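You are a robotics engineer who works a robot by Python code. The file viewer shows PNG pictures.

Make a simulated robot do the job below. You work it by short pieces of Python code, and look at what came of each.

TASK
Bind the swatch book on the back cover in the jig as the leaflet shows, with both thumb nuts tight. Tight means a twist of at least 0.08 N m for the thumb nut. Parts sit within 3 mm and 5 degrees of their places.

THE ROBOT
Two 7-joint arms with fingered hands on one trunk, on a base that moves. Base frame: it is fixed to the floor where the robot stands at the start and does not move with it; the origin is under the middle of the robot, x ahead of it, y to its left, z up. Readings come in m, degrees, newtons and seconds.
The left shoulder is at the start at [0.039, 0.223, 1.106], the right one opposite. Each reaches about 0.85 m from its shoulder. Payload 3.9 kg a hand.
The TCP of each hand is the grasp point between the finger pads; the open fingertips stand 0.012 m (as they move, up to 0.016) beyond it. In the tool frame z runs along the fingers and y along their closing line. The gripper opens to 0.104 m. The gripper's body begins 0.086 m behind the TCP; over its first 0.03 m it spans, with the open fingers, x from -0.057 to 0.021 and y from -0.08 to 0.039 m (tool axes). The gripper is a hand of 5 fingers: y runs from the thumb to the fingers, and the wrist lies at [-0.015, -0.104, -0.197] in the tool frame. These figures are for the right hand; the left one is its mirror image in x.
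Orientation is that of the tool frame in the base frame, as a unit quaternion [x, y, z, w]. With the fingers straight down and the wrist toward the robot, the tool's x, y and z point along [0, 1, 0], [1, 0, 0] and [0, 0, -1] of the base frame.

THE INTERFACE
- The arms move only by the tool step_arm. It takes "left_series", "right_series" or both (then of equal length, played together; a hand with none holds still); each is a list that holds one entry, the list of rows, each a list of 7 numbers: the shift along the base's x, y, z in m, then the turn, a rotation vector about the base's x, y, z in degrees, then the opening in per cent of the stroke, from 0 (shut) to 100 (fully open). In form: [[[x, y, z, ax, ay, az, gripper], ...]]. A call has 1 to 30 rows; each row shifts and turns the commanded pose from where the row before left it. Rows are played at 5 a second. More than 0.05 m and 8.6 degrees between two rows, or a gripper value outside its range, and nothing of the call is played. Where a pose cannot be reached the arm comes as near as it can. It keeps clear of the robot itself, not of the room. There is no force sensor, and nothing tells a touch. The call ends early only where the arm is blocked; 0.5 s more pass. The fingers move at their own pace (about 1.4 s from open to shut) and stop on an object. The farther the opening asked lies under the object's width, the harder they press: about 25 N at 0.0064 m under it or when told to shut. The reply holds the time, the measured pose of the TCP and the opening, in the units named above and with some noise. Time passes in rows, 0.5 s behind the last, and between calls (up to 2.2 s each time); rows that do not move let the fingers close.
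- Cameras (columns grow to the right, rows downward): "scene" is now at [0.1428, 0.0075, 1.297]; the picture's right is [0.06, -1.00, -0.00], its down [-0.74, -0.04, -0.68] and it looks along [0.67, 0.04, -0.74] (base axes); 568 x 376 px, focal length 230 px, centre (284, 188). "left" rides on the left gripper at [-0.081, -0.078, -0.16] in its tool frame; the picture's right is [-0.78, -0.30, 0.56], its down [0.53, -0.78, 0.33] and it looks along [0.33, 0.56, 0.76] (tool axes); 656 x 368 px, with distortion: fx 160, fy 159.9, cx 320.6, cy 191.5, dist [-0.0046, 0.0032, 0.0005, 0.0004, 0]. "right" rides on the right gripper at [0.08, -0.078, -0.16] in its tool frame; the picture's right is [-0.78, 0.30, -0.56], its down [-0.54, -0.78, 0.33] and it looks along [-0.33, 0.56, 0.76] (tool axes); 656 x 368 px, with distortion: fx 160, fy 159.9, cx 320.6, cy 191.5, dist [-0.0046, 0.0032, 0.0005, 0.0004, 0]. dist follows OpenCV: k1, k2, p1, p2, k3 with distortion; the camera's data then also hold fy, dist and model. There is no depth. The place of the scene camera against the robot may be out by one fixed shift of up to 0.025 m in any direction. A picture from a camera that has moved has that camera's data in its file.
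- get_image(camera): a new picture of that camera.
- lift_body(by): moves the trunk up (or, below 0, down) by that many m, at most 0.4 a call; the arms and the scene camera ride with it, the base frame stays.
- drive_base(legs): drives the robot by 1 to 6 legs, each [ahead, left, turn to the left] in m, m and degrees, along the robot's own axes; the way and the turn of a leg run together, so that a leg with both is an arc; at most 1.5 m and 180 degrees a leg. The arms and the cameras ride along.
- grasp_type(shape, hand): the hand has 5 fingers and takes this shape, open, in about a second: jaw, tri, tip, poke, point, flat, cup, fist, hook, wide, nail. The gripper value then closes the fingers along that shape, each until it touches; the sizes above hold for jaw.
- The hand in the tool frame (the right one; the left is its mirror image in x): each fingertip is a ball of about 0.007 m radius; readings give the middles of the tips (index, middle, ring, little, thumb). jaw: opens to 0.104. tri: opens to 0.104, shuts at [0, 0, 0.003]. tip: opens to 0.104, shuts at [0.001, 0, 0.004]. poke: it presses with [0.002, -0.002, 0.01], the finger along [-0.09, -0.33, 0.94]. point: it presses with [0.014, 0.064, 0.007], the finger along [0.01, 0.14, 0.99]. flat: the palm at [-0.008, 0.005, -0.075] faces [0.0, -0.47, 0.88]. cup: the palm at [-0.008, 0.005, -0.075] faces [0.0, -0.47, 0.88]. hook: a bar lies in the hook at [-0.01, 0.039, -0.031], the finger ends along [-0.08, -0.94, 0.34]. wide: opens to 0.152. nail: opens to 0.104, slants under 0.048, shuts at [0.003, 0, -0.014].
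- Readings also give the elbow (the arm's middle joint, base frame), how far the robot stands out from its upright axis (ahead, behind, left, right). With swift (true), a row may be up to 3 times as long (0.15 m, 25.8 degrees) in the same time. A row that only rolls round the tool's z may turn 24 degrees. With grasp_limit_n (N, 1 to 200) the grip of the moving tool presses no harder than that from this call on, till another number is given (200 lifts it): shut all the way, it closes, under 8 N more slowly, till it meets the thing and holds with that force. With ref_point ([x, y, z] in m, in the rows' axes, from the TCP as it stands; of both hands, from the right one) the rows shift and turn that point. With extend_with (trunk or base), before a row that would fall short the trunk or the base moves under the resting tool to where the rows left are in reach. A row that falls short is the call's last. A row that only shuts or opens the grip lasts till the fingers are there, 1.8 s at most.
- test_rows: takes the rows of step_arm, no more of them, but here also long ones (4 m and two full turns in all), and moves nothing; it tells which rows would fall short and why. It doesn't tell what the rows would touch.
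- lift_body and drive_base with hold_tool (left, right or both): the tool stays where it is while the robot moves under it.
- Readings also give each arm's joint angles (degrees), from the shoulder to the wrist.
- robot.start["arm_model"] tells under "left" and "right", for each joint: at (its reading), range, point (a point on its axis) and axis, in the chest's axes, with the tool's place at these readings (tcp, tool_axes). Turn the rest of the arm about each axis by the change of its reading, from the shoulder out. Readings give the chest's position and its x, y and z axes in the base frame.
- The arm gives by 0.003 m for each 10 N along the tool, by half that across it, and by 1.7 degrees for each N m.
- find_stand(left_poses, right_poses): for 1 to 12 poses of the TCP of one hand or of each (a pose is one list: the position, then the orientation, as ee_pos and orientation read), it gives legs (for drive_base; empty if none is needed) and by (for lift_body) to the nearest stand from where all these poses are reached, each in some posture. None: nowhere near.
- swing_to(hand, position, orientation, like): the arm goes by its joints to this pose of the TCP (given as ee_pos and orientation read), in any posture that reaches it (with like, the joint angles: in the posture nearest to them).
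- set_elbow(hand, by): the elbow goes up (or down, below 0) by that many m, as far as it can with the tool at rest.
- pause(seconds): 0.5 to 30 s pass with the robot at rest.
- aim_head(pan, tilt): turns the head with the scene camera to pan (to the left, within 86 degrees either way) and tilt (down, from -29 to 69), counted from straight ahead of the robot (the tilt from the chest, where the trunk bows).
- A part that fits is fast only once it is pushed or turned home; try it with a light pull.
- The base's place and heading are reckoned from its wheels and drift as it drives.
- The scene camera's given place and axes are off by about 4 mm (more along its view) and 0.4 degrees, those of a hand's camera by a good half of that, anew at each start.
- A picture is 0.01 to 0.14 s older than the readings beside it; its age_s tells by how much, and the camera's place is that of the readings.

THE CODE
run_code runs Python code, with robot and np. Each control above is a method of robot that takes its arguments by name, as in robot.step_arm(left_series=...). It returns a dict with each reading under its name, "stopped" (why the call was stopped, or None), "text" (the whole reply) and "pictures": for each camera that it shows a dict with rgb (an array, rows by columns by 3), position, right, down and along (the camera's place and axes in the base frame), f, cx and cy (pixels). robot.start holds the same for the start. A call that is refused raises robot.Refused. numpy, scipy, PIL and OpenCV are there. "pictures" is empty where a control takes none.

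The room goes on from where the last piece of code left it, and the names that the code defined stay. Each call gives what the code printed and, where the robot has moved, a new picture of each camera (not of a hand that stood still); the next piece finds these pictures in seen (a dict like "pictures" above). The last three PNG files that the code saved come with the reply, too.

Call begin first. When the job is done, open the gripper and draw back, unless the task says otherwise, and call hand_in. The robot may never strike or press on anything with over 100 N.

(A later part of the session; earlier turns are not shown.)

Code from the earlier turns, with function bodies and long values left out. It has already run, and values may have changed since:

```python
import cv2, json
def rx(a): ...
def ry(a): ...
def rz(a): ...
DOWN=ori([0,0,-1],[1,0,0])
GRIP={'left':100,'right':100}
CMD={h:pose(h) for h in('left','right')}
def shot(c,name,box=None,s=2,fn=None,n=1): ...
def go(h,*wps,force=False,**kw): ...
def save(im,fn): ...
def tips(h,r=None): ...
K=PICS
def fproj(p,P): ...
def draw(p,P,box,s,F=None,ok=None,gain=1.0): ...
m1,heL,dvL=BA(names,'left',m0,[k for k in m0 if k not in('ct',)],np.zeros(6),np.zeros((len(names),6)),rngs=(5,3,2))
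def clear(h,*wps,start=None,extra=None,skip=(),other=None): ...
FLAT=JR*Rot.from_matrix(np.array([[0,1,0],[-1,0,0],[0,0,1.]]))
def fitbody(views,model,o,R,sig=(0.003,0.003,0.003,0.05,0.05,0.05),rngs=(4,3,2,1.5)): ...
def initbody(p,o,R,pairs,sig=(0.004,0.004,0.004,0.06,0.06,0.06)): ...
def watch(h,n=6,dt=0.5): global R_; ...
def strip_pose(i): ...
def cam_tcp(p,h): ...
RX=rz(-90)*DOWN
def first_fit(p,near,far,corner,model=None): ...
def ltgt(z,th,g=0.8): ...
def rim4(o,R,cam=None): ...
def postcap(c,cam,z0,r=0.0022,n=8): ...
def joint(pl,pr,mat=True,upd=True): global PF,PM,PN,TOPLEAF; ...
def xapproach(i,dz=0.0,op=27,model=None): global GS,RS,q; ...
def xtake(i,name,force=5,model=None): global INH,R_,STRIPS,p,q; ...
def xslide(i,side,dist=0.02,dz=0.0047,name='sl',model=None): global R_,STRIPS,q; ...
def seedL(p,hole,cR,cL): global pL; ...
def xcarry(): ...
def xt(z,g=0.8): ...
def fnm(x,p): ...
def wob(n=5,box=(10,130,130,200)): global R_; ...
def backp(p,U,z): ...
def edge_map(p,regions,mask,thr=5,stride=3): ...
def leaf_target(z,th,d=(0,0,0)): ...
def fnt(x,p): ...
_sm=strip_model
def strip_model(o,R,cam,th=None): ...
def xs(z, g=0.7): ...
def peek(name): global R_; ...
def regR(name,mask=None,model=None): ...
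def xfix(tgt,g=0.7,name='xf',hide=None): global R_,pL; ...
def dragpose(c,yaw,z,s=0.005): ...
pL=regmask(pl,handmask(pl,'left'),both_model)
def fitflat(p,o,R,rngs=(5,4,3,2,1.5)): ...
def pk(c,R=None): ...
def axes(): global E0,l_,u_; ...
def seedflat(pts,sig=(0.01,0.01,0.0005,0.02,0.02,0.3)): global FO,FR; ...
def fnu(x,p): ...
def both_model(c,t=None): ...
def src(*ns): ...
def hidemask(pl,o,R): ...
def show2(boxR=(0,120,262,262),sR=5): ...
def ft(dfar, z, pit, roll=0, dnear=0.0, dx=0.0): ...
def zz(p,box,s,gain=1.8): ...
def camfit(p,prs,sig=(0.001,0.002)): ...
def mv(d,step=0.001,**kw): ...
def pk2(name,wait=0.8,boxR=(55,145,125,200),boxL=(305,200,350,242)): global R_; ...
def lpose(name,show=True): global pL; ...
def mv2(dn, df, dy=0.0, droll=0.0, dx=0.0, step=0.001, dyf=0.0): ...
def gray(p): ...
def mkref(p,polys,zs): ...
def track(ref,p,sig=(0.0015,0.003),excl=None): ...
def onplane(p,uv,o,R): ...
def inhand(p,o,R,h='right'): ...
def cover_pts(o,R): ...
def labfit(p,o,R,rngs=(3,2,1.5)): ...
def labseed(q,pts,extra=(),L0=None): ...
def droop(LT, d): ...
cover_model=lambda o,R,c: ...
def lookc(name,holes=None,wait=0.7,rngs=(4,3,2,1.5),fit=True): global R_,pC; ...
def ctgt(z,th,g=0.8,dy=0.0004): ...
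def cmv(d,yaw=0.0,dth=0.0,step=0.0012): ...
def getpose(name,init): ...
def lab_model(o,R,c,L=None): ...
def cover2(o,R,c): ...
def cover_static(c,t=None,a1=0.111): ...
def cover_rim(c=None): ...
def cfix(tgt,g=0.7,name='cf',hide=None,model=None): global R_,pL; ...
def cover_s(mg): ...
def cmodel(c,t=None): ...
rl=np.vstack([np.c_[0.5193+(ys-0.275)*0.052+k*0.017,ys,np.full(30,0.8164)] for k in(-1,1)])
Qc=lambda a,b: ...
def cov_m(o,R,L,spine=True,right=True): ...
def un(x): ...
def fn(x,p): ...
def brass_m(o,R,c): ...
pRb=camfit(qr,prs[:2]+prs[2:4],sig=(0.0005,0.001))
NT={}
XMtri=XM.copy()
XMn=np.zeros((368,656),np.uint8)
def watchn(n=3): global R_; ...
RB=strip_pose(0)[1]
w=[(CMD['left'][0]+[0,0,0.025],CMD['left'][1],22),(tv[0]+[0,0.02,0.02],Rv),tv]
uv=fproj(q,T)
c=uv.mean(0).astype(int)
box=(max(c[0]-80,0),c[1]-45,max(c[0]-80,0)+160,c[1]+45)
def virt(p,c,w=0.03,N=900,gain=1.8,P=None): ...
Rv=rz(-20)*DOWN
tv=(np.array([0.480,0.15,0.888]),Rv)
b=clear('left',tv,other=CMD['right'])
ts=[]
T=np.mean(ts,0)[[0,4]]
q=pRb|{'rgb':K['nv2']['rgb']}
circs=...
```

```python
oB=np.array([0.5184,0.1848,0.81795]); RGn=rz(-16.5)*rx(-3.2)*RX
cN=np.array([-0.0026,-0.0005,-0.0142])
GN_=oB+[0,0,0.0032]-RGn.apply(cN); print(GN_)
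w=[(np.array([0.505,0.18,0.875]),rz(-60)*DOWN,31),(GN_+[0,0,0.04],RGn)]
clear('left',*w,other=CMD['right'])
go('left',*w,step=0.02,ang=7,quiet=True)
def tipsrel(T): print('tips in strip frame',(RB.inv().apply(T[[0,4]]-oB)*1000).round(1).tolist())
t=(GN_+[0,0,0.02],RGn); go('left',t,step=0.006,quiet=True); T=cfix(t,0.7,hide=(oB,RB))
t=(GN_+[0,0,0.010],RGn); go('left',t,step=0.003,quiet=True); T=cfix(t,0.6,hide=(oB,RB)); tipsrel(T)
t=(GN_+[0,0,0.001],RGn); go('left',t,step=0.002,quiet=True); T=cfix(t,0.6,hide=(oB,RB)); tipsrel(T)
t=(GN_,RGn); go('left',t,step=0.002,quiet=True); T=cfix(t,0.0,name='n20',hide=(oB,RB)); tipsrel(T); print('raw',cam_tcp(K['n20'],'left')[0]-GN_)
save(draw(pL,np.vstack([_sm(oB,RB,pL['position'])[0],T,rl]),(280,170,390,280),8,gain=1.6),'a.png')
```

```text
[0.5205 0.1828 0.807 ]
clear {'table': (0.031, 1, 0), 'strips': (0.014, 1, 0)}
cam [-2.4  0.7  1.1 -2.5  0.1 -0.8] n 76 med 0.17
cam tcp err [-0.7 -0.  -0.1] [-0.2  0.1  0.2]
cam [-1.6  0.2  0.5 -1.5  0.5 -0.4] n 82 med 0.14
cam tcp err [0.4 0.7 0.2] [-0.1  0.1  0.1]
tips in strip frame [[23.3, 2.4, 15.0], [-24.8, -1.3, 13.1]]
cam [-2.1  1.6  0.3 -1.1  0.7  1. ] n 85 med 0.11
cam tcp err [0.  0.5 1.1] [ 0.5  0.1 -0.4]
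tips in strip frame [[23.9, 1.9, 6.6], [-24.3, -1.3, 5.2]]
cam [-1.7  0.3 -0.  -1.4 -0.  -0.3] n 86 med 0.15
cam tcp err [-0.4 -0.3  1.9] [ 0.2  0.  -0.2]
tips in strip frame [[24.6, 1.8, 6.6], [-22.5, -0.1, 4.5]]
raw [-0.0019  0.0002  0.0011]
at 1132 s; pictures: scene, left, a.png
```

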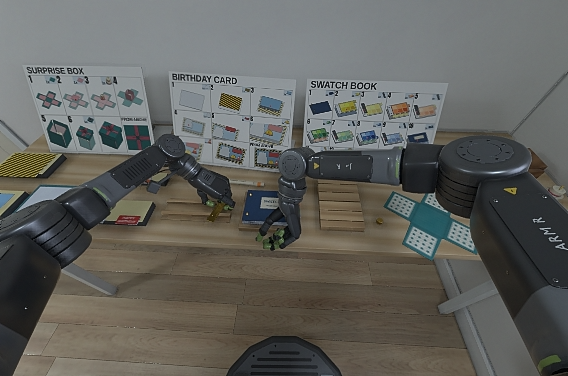

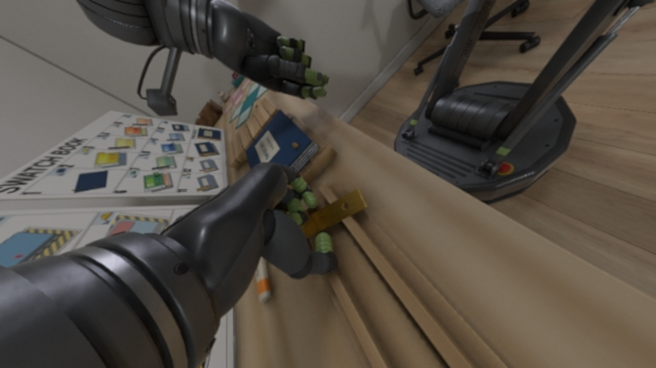

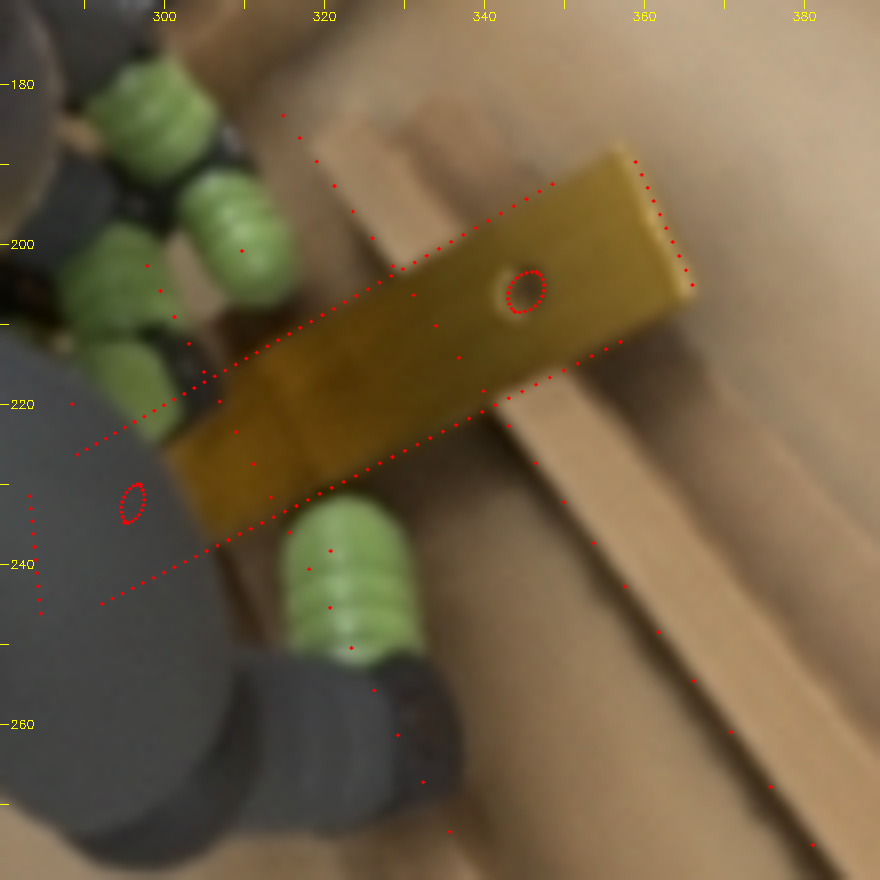

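```python
a,B=CMD['left']; print((a-GN_)*1000)
t=(GN_+[0,0,0.0035],RGn); go('left',t,quiet=True); R_=robot.pause(seconds=0.5)
go('left',(None,None,10),grasp_limit_n=3,quiet=True); watchn(2)
oN=np.array([0.5146,0.187,0.81795]); RG2=rz(-3)*rx(-3.2)*RX; G2=oN+[0,0,0.0032]-RG2.apply(cN)
go('left',(G2+[0,0,0.0035],RG2),step=0.001,ang=2.0,quiet=True); watchn(1)
go('left',(None,None,31),quiet=True); R_=robot.pause(seconds=0.5)
t=(G2+[0,0,0.025],RG2); go('left',t,step=0.006,quiet=True); oB=oN; m1['s0x'],m1['s0y']=oB[:2]; m1['s0a']=-3; RB=strip_pose(0)[1]
T=cfix(t,0.7,name='n21',hide=(oB,RB)); shot('right','nr21',n=3)
save(draw(pL,np.vstack([_sm(oB,RB,pL['position'])[0],T,rl]),(280,170,390,280),8,gain=1.6),'a.png')
save(draw(pRb|{'rgb':K['nr21']['rgb']},_sm(oB,RB,pRb['position'])[0],(0,170,230,300),6,gain=1.2),'b.png')
```

```text
[0. 0. 0.]
[ -2.9  15.1 -14.8  -3.5 -14.7 -16.7] 0.0164
[ -2.8  14.1 -14.6  -2.7 -14.5 -16.2] 0.0147
[ -3.3  11.5 -14.1  -2.9 -13.7 -15.5] 0.0109
cam [-1.4  0.1  1.5 -1.3  1.6  1.9] n 108 med 0.13
cam tcp err [ 1.  -0.7 -1.6] [-0.1 -0.2 -0. ]
at 1142 s; pictures: scene, left, a.png, b.png
```

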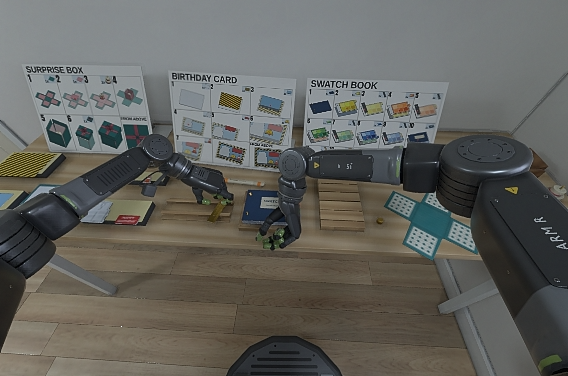

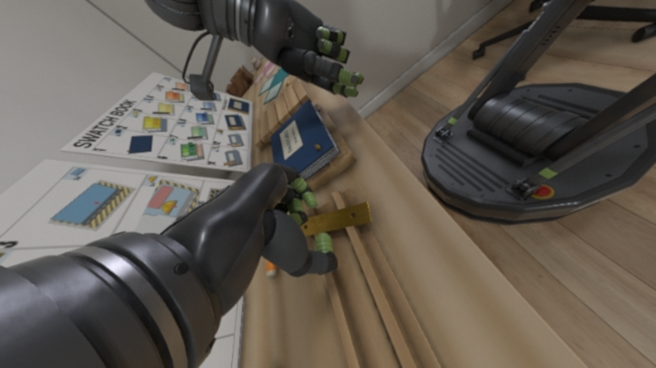

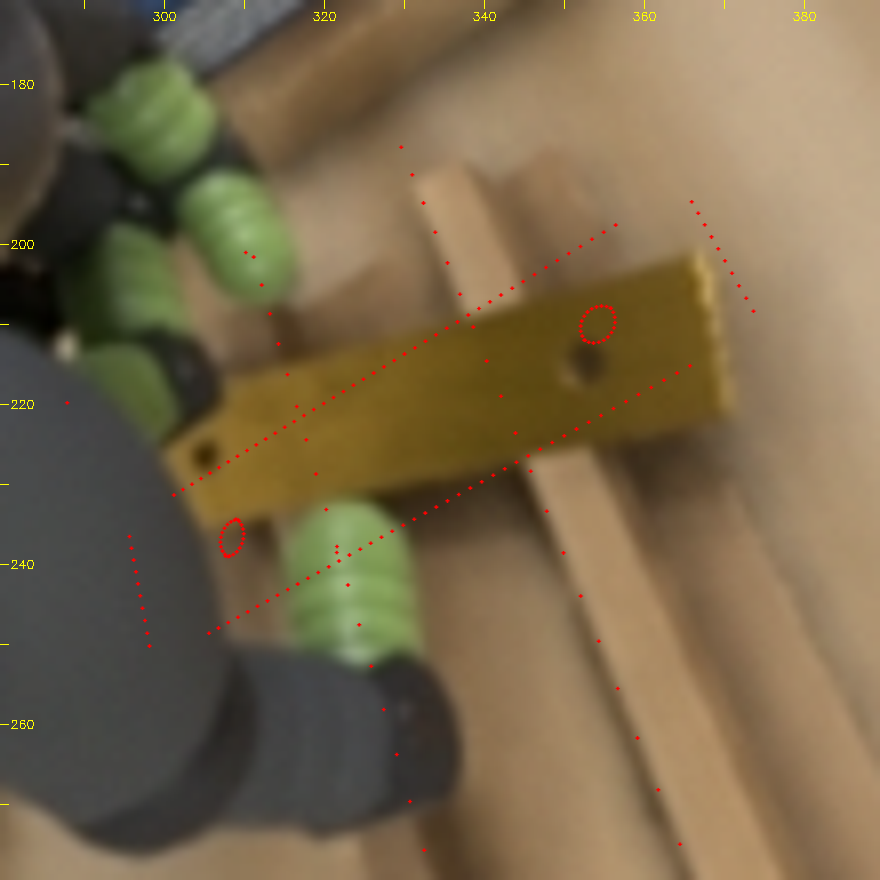

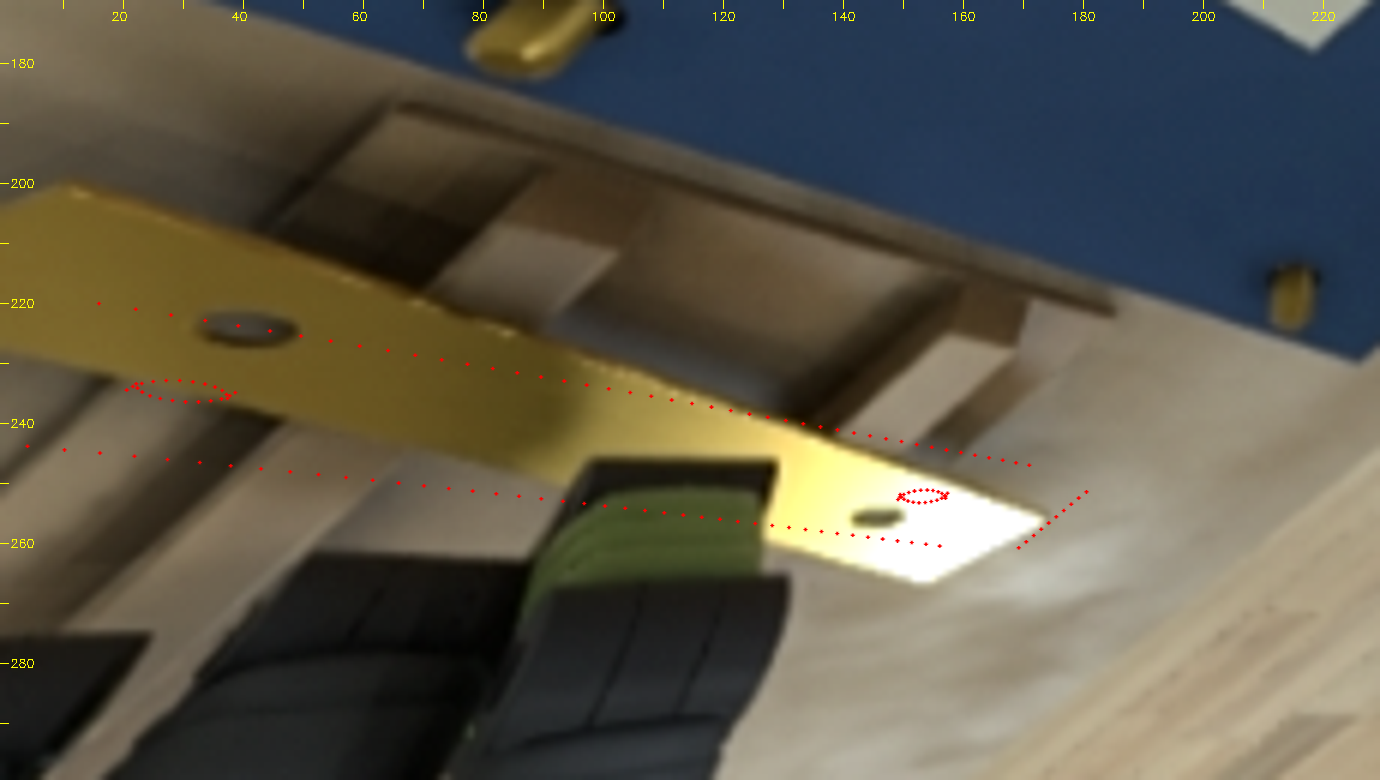

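```python
hs=backp(pL,[(352.4,215.0),(305.0,226.4)],0.8176); print(hs,np.linalg.norm(hs[1]-hs[0]))
oB=np.r_[hs.mean(0)[:2],0.81795]; m1['s0x'],m1['s0y']=oB[:2]; m1['s0a']=np.degrees(np.arctan2(*(hs[1]-hs[0])[1::-1])); RB=strip_pose(0)[1]; print(oB,m1['s0a'])
RS=rz(-1.5)*RX; GS=np.array([0.5193+(oB[1]-0.02-0.275)*0.052,oB[1],0.8205])
go('left',(GS+[0,0.01,0.06],RS),step=0.015,quiet=True)
R_=robot.grasp_type(shape='tri',hand='left'); GRIP['left']=100; XM=XMtri
go('left',(None,None,37),quiet=True); R_=robot.pause(seconds=0.5)
t=(GS+[0,0,0.014],RS); go('left',t,step=0.012,quiet=True); T=cfix(t,0.7,hide=(oB,RB))
go('left',t,quiet=True); T=cfix(t,0.5,hide=(oB,RB)); print((RB.inv().apply(T[[0,1,4]]-oB)*1000).round(1).tolist())
go('left',(GS,RS),step=0.003,quiet=True); R_=robot.pause(seconds=0.5)
go('left',(None,None,15),grasp_limit_n=3,quiet=True); watch('left',3); shot('left','q1',n=1)
go('left',(None,None,29),quiet=True); R_=robot.pause(seconds=0.6)
t=(GS+[0,0,0.03],RS); go('left',t,step=0.005,quiet=True); T=cfix(t,0.5,name='n22',hide=(oB,rz(15)*RB)); shot('right','nr22',n=3)
save(np.hstack([zz(K['q1'],(290,180,390,270),6.5,1.6),draw(pL,rl,(290,180,390,270),6.5,gain=1.6)]),'a.png')
save(zz(K['nr22'],(0,170,230,300),6,1.2),'b.png')
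```

```text
[[0.4841 0.1932 0.8176]
 [0.5501 0.1695 0.8176]] 0.07008384619915133
[0.5171 0.1813 0.8179] -19.748008605358915
cam [-1.7 -0.5  1.4 -0.6 -0.5  0.1] n 93 med 0.1
cam tcp err [ 0.3 -0.3  0.3] [-0.3  0.1  0. ]
cam [-1.7 -0.5  1.4 -0.7 -0.7 -0. ] n 93 med 0.12
cam tcp err [ 0.2 -0.3 -0. ] [-0.3  0.1  0.1]
[[29.1, -3.3, 12.6], [23.8, 12.7, 12.6], [-24.2, -10.8, 12.6]]
[ -8.7  17.5   4.    8.   19.6   3.3  -0.1 -17.8   3.1] 0.0223
[ -8.7  17.5   4.    8.   19.6   3.3  -0.1 -17.8   3.1] 0.0223
[ -8.7  17.5   4.    8.   19.6   3.3  -0.1 -17.8   3.1] 0.0223
cam [-2.   0.2  1.5 -0.1 -0.5  1.1] n 89 med 0.09
cam tcp err [-0.   0.6 -0.4] [0.2 0.1 0.1]
at 1158 s; pictures: scene, left, a.png, b.png
```

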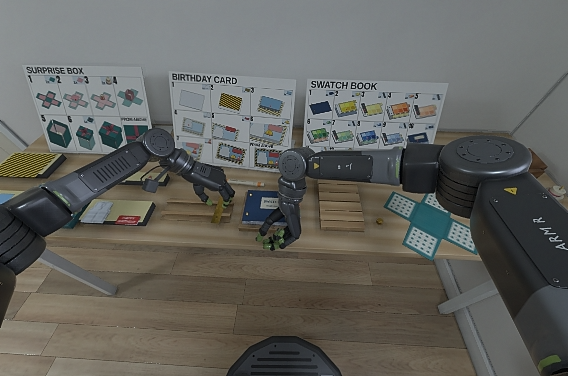

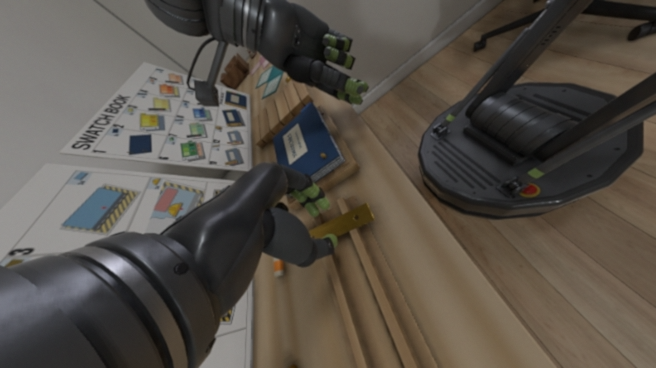

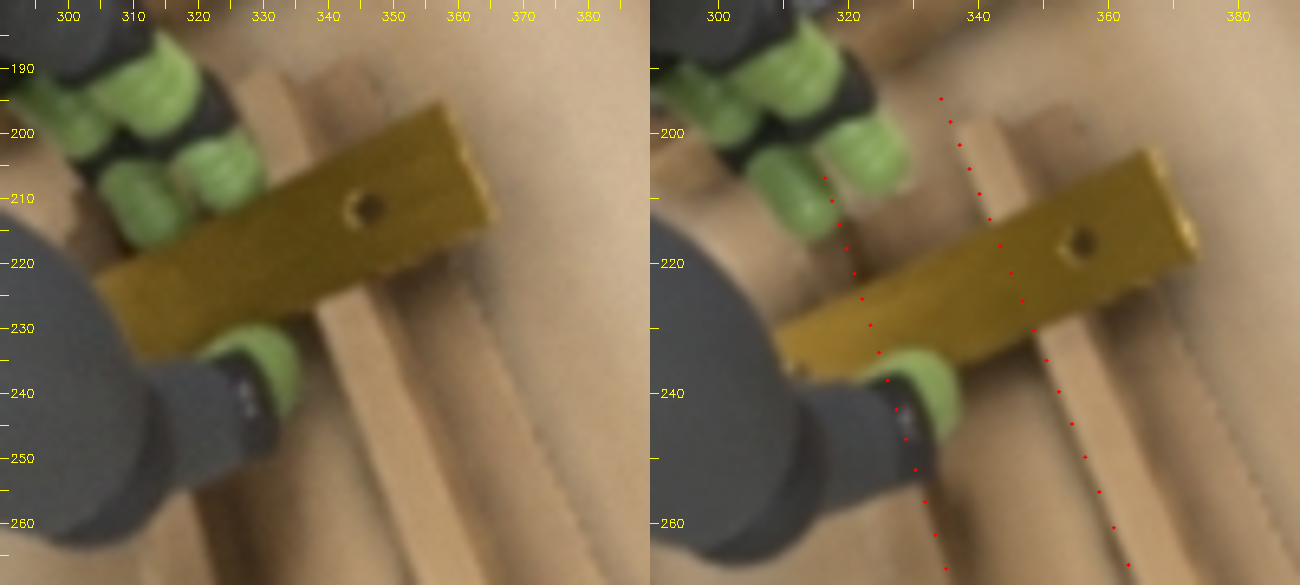

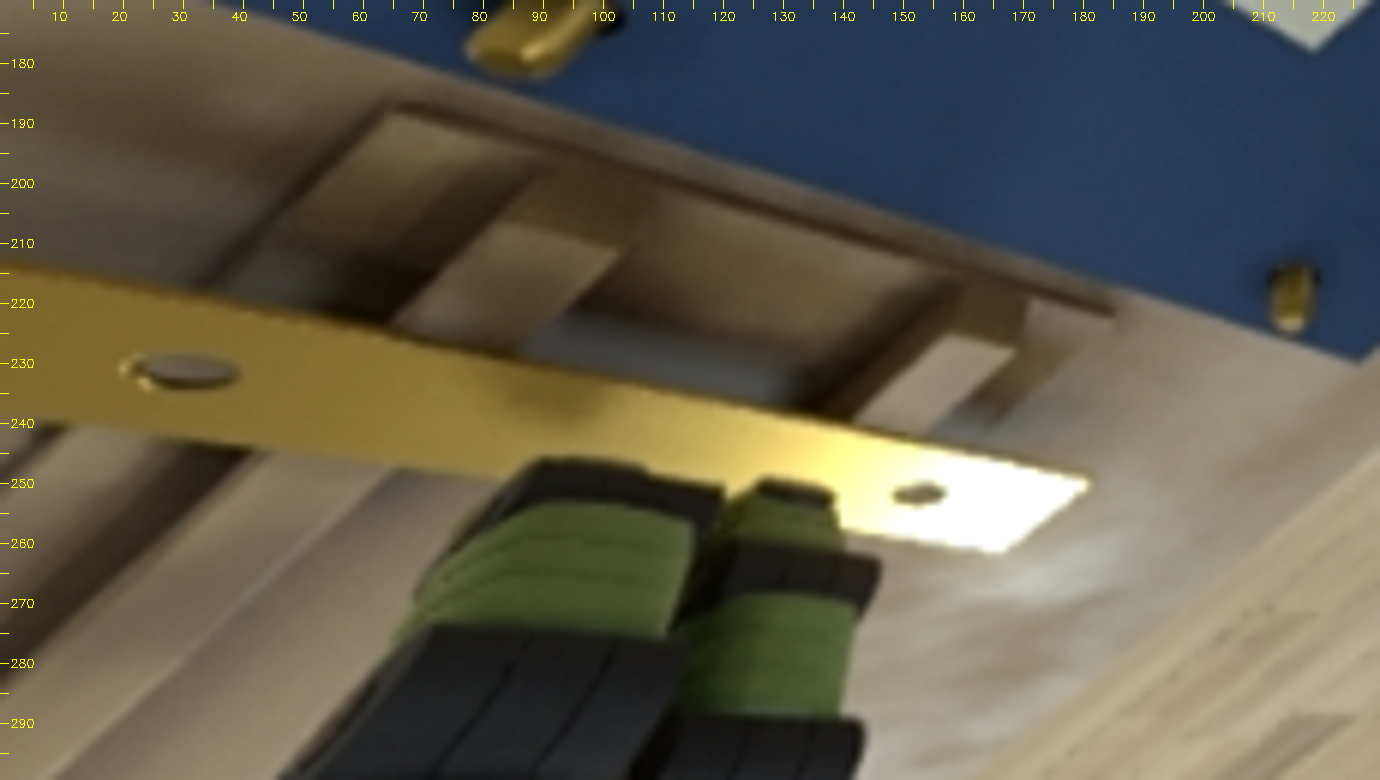

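```python
ob,Rb=initbody(pL,np.r_[oB[:2],0.81795],rz(-5-m1['cyaw'])*FLAT,[((0,-0.035,-0.0004),(355.7,217.4)),((0.012,-0.055,0),(365.7,202.3)),((-0.012,-0.055,0),(372.6,219.2))],sig=(0.004,0.004,0.0001,0.001,0.001,0.1))
ob,Rb=fitbody([(pL,XM)],brass_m,ob,Rb,sig=(0.0003,0.002,0.0001,0.001,0.001,0.03),rngs=(2,1.5))
hr_=backp(pRb,[(152.3,251.8),(29.8,231.2)],0.8176); print(ob,m1['cyaw']+(Rb*FLAT.inv()).as_rotvec(degrees=True)[2],hr_.mean(0),np.degrees(np.arctan2(*(hr_[1]-hr_[0])[1::-1])))
oB=np.r_[(ob[:2]+hr_.mean(0)[:2]+[0.0008,-0.0016])/2,0.81795]; m1['s0x'],m1['s0y']=oB[:2]; m1['s0a']=np.degrees(np.arctan2(*(hr_[1]-hr_[0])[1::-1])); RB=strip_pose(0)[1]
RGn=rz(-4.0)*rx(-2.2)*RX; cN=np.array([-0.0026,-0.0003,-0.0145]); GN_=oB+[0,0,0.003]-RGn.apply(cN); print(oB,GN_)
go('left',(GN_+[0,0.01,0.07],RGn),step=0.015,quiet=True)
R_=robot.grasp_type(shape='nail',hand='left'); GRIP['left']=100; XM=XMn
go('left',(None,None,31),quiet=True); R_=robot.pause(seconds=0.5)
t=(GN_+[0,0,0.02],RGn); go('left',t,step=0.012,quiet=True); T=cfix(t,0.7,hide=(oB,RB))
t=(GN_+[0,0,0.008],RGn); go('left',t,step=0.003,quiet=True); T=cfix(t,0.6,hide=(oB,RB)); tipsrel(T)
t=(GN_,RGn); go('left',t,step=0.002,quiet=True); T=cfix(t,0.0,name='n23',hide=(oB,RB)); tipsrel(T); print('raw',cam_tcp(K['n23'],'left')[0]-GN_)
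save(draw(pL,np.vstack([_sm(oB,RB,pL['position'])[0],T,rl]),(280,170,390,280),8,gain=1.6),'a.png')
```

```text
init res [-1.3 -0.2 -0.2 -0.4  1.3  0.5]
body n 40 med 0.16 sd mm [0.3  0.15 0.1 ] deg [0.06 0.06 0.27]
[0.5177 0.1829 0.8179] -5.528221379368958 [0.5157 0.1844 0.8176] -5.7350672612666
[0.5171 0.1828 0.8179] [0.5196 0.1818 0.8065]
cam [-1.9  0.2  0.5 -2.  -0.6  0.1] n 104 med 0.14
cam tcp err [-0.1 -0.2  0.6] [ 0.   0.1 -0.2]
cam [-1.6 -0.9  1.3 -1.5 -0.  -0.3] n 111 med 0.16
cam tcp err [-0.   0.1 -0.1] [ 0.1 -0.3 -0.1]
tips in strip frame [[23.3, 0.7, 11.5], [-23.5, -0.2, 10.2]]
cam [-2.3 -0.6  1.7 -0.6  0.8  1.4] n 108 med 0.11
cam tcp err [ 0.4 -0.6 -0. ] [-0.  -0.4 -0.2]
tips in strip frame [[23.8, 1.0, 3.5], [-22.9, 0.3, 2.2]]
raw [-0.0015  0.0015 -0.0002]
at 1169 s; pictures: scene, left, a.png
```

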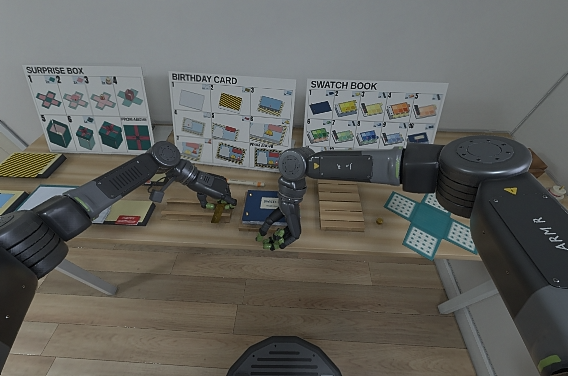

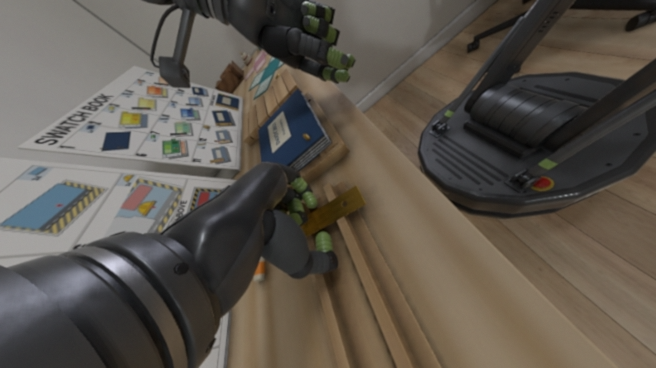

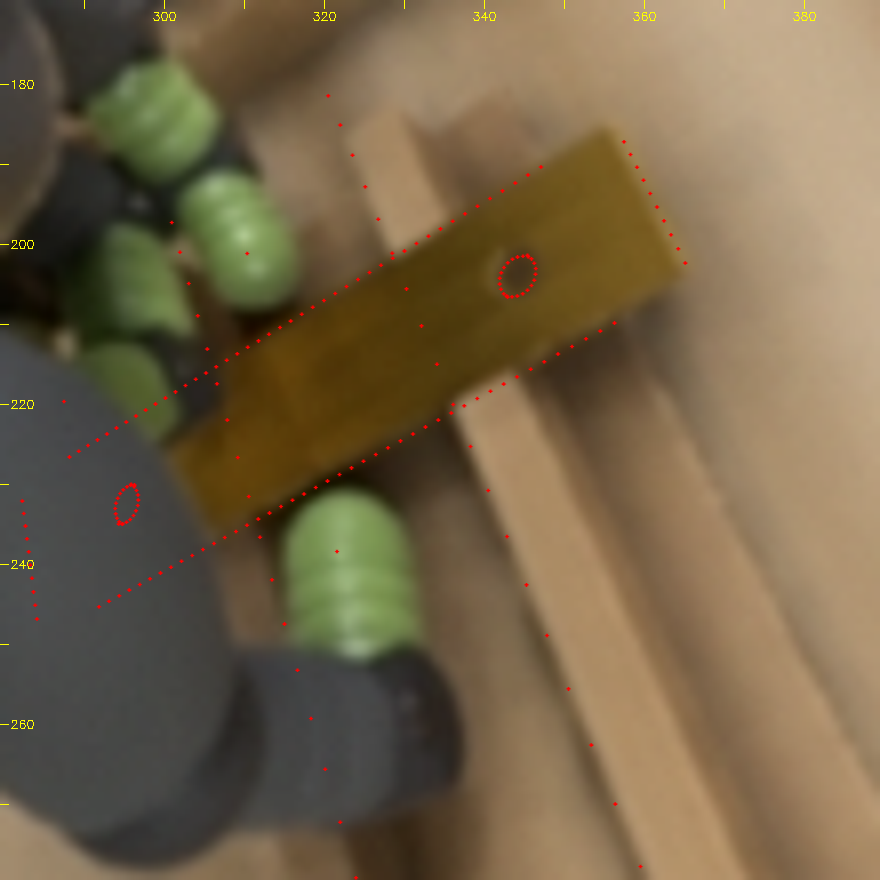

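```python
go('left',(None,None,0),grasp_limit_n=5,quiet=True); watchn(2)
T=cfix((GN_,RGn),0.0,name='n24',hide=(oB,RB)); tipsrel(T); p0=pL; shot('right','nr24',n=2)
a,B=CMD['left']; go('left',(a+[0,0,0.005],B),step=0.0015,quiet=True)
ims=[zz(K['n24'],(295,178,372,245),5.8,1.6)]; imr=[zz(K['nr24'],(0,205,200,275),3.3,1.2)]
for i in range(5):
    R_=robot.pause(seconds=(0.5,3,5,5,6)[i]); print((np.array(R_['left_fingertips'])[[0,4]]*1000).ravel().round(1),R_['left_opening'])
    shot('left',f'n25_{i}',n=2); shot('right',f'nr25_{i}',n=2); ims.append(zz(K[f'n25_{i}'],(295,178,372,245),5.8,1.6)); imr.append(zz(K[f'nr25_{i}'],(0,205,200,275),3.3,1.2))
    if R_['left_opening']<0.008: break
while len(ims)<6: ims.append(ims[-1]*0); imr.append(imr[-1]*0)
save(np.vstack([np.hstack(ims[:3]),np.hstack(ims[3:])]),'a.png'); save(np.hstack([np.vstack(imr[:3]),np.vstack(imr[3:])]),'b.png')
```

```text
[ -2.6  16.6 -13.6  -2.6 -17.6 -16.2] 0.0183
[ -2.6  16.6 -13.6  -2.6 -17.6 -16.2] 0.0185
cam [-1.2 -0.4  1.7 -2.8  1.3 -0.1] n 112 med 0.16
cam tcp err [-0.1  0.7  2.2] [ 0.1 -0.4 -0.1]
tips in strip frame [[16.3, 0.3, 4.9], [-18.0, -0.7, 6.2]]
[ -2.6  16.6 -13.6  -2.3 -17.9 -15.9] 0.0177
[ -2.6  16.6 -13.6  -2.3 -17.9 -15.9] 0.0177
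[ -2.6  16.6 -13.6  -1.6 -16.6 -16. ] 0.0186
[ -3.6  13.3 -14.3  -1.3 -17.5 -14. ] 0.0151
[ -3.6  13.3 -14.3  -1.3 -17.5 -14. ] 0.0151
at 1192 s; pictures: scene, left, a.png, b.png
```

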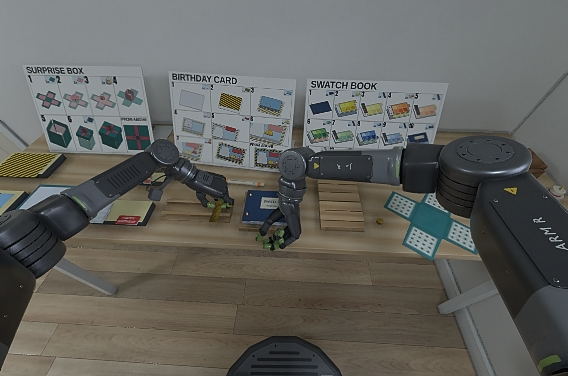

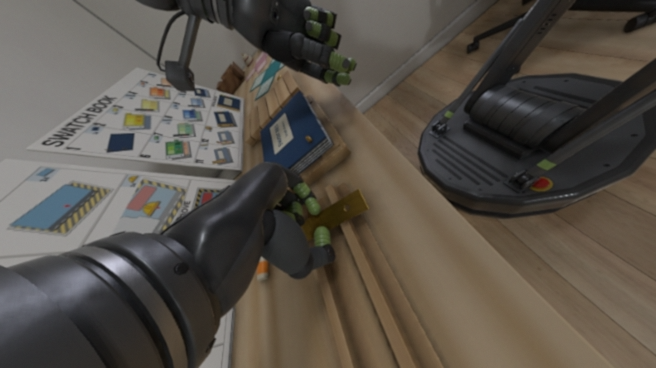

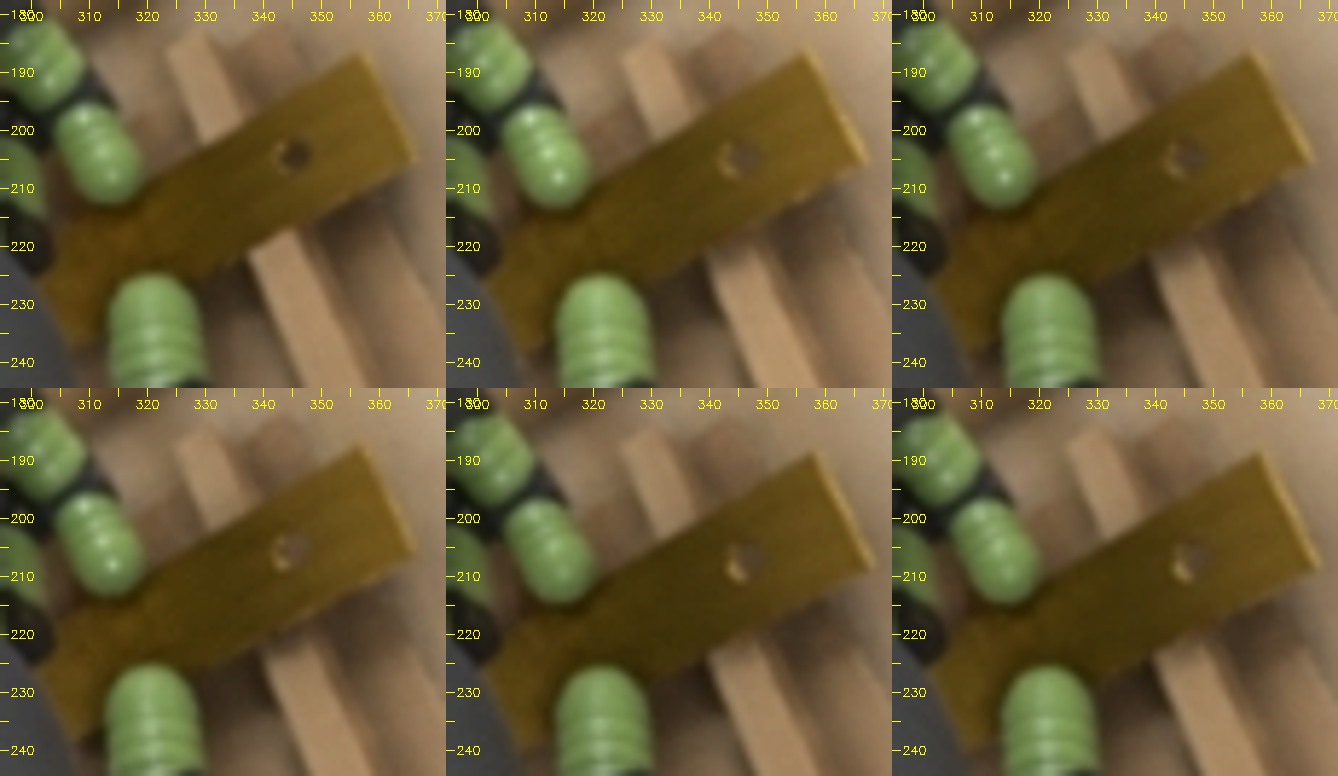

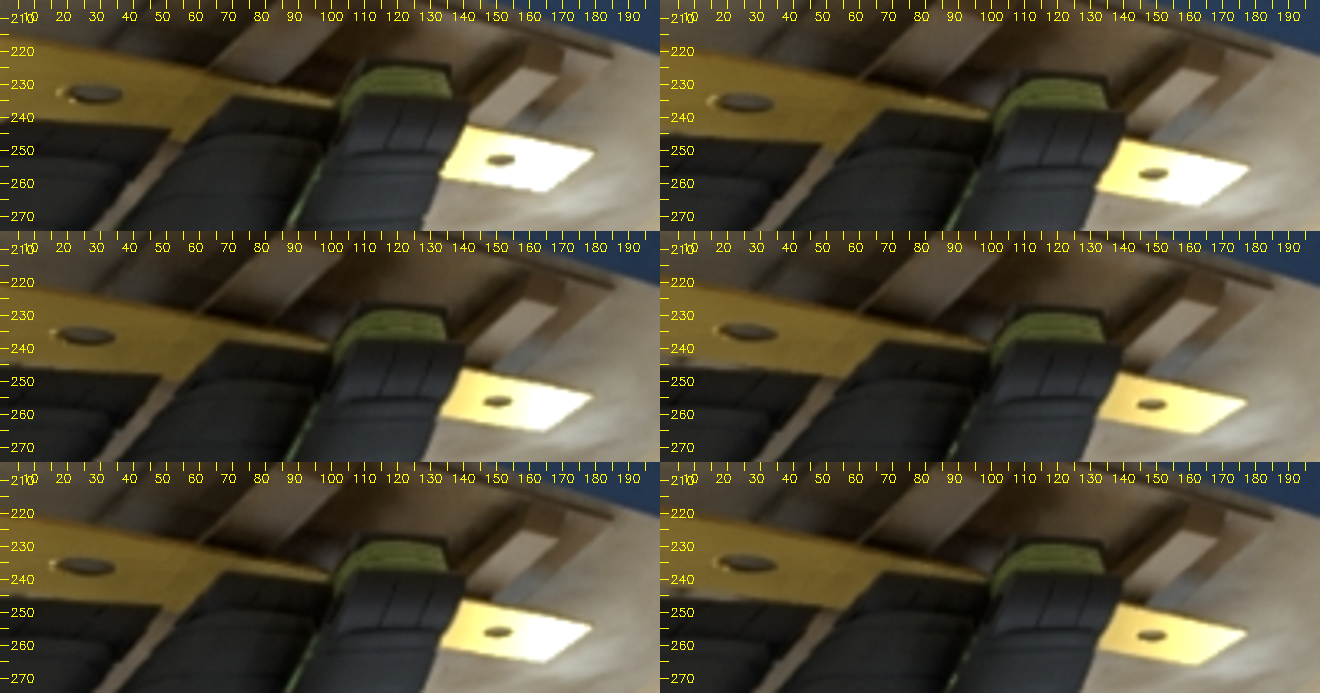

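```python
ims=[zz(K['n25_4'],(295,178,372,245),5.8,1.6)]; imr=[zz(K['nr25_4'],(0,205,200,275),3.3,1.2)]
a,B=CMD['left']
for i in range(5):
    if i in(1,3): go('left',(a+[0,0,0.008],B),(a,B),step=0.004,quiet=True)
    R_=robot.pause(seconds=4.5); print((np.array(R_['left_fingertips'])[[0,4]]*1000).ravel().round(1),R_['left_opening'])
    shot('left',f'n26_{i}',n=2); shot('right',f'nr26_{i}',n=2); ims.append(zz(K[f'n26_{i}'],(295,178,372,245),5.8,1.6)); imr.append(zz(K[f'nr26_{i}'],(0,205,200,275),3.3,1.2))
    if R_['left_opening']<0.008: break
while len(ims)<6: ims.append(ims[-1]*0); imr.append(imr[-1]*0)
save(np.vstack([np.hstack(ims[:3]),np.hstack(ims[3:])]),'a.png'); save(np.hstack([np.vstack(imr[:3]),np.vstack(imr[3:])]),'b.png')
```

```text
[ -3.6  13.3 -14.3  -1.3 -17.5 -14. ] 0.0151
[ -5.    3.7 -13.8  -1.8  -6.7 -15. ] 0.0
at 1203 s; pictures: scene, left, a.png, b.png
```

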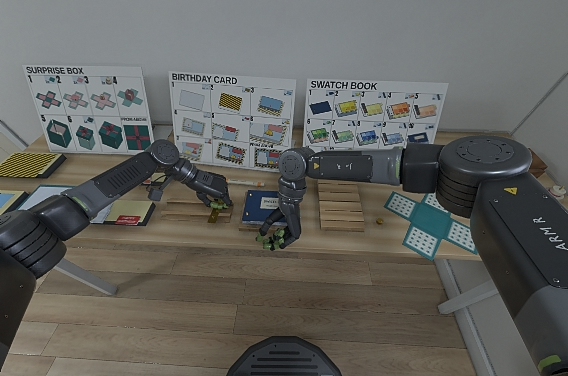

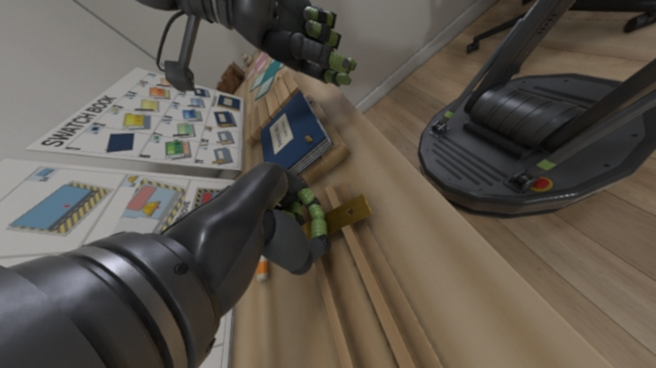

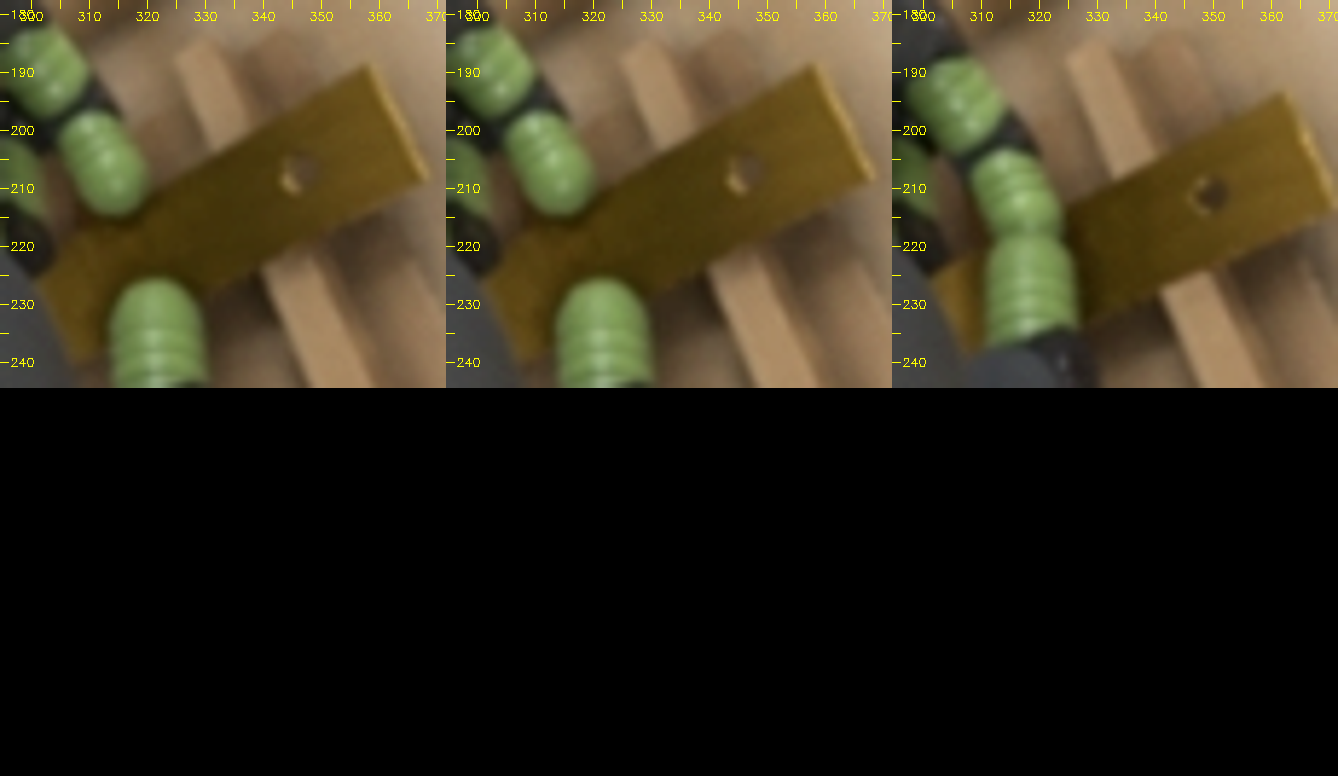

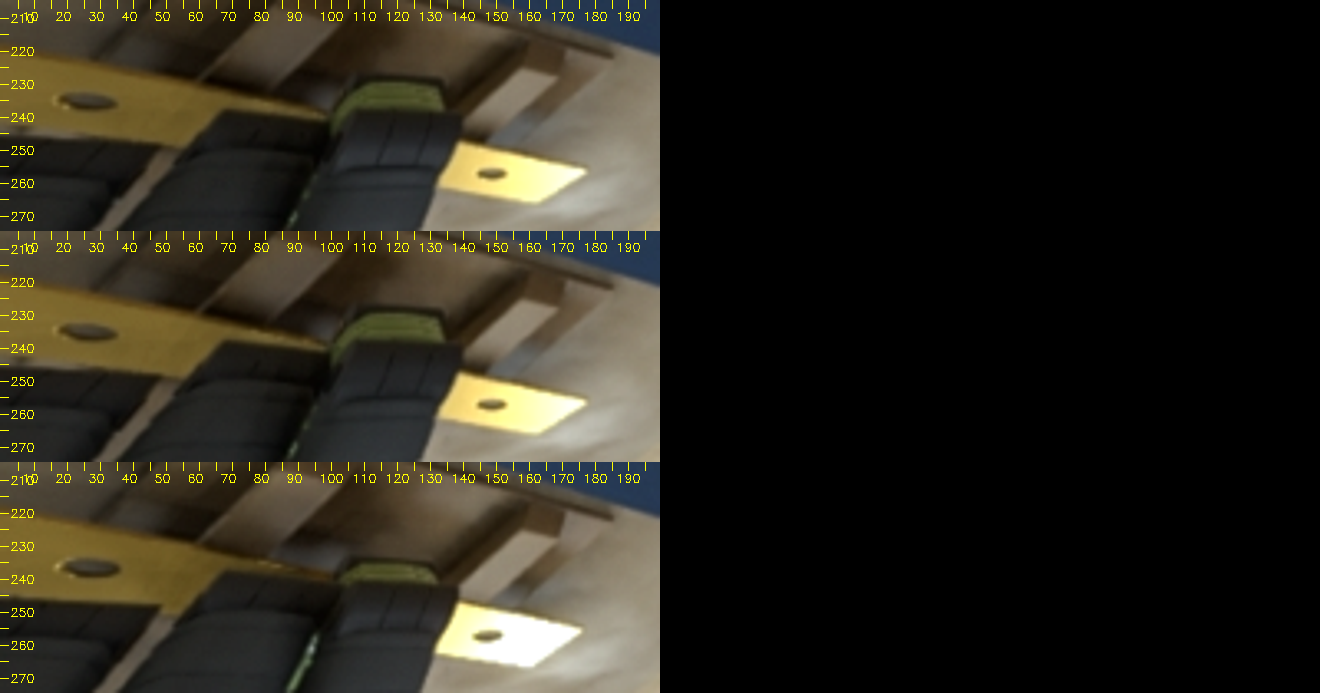

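```python
a,B=CMD['left']; go('left',(a+[0,0,0.006],B),step=0.003,quiet=True); go('left',(None,None,31),quiet=True)
t=(GN_+[0,0.005,0.03],RGn); go('left',t,step=0.006,quiet=True)
T=cfix(t,0.6,name='n27',hide=(oB+[0,0.004,0],RB)); shot('right','nr27',n=3)
save(draw(pL,np.vstack([rl,T]),(290,170,400,280),8,gain=1.6),'a.png')
q=pRb|{'rgb':K['nr27']['rgb']}
pts=[]
for zz_ in(0.803,0.805,0.8164):
    pts+= [[0.5193+(y_-0.275)*0.052+k*0.017,y_,zz_] for k in(-1,1) for y_ in np.linspace(0.148,0.17,8)]
save(draw(q,np.array(pts),(0,170,230,300),6,gain=1.6),'b.png')
```

```text
cam [-1.4  0.5  1.1 -1.5  1.4  1.9] n 108 med 0.12
cam tcp err [0.2 0.3 0.5] [-0.  -0.1  0.1]
at 1207 s; pictures: scene, left, a.png, b.png
```

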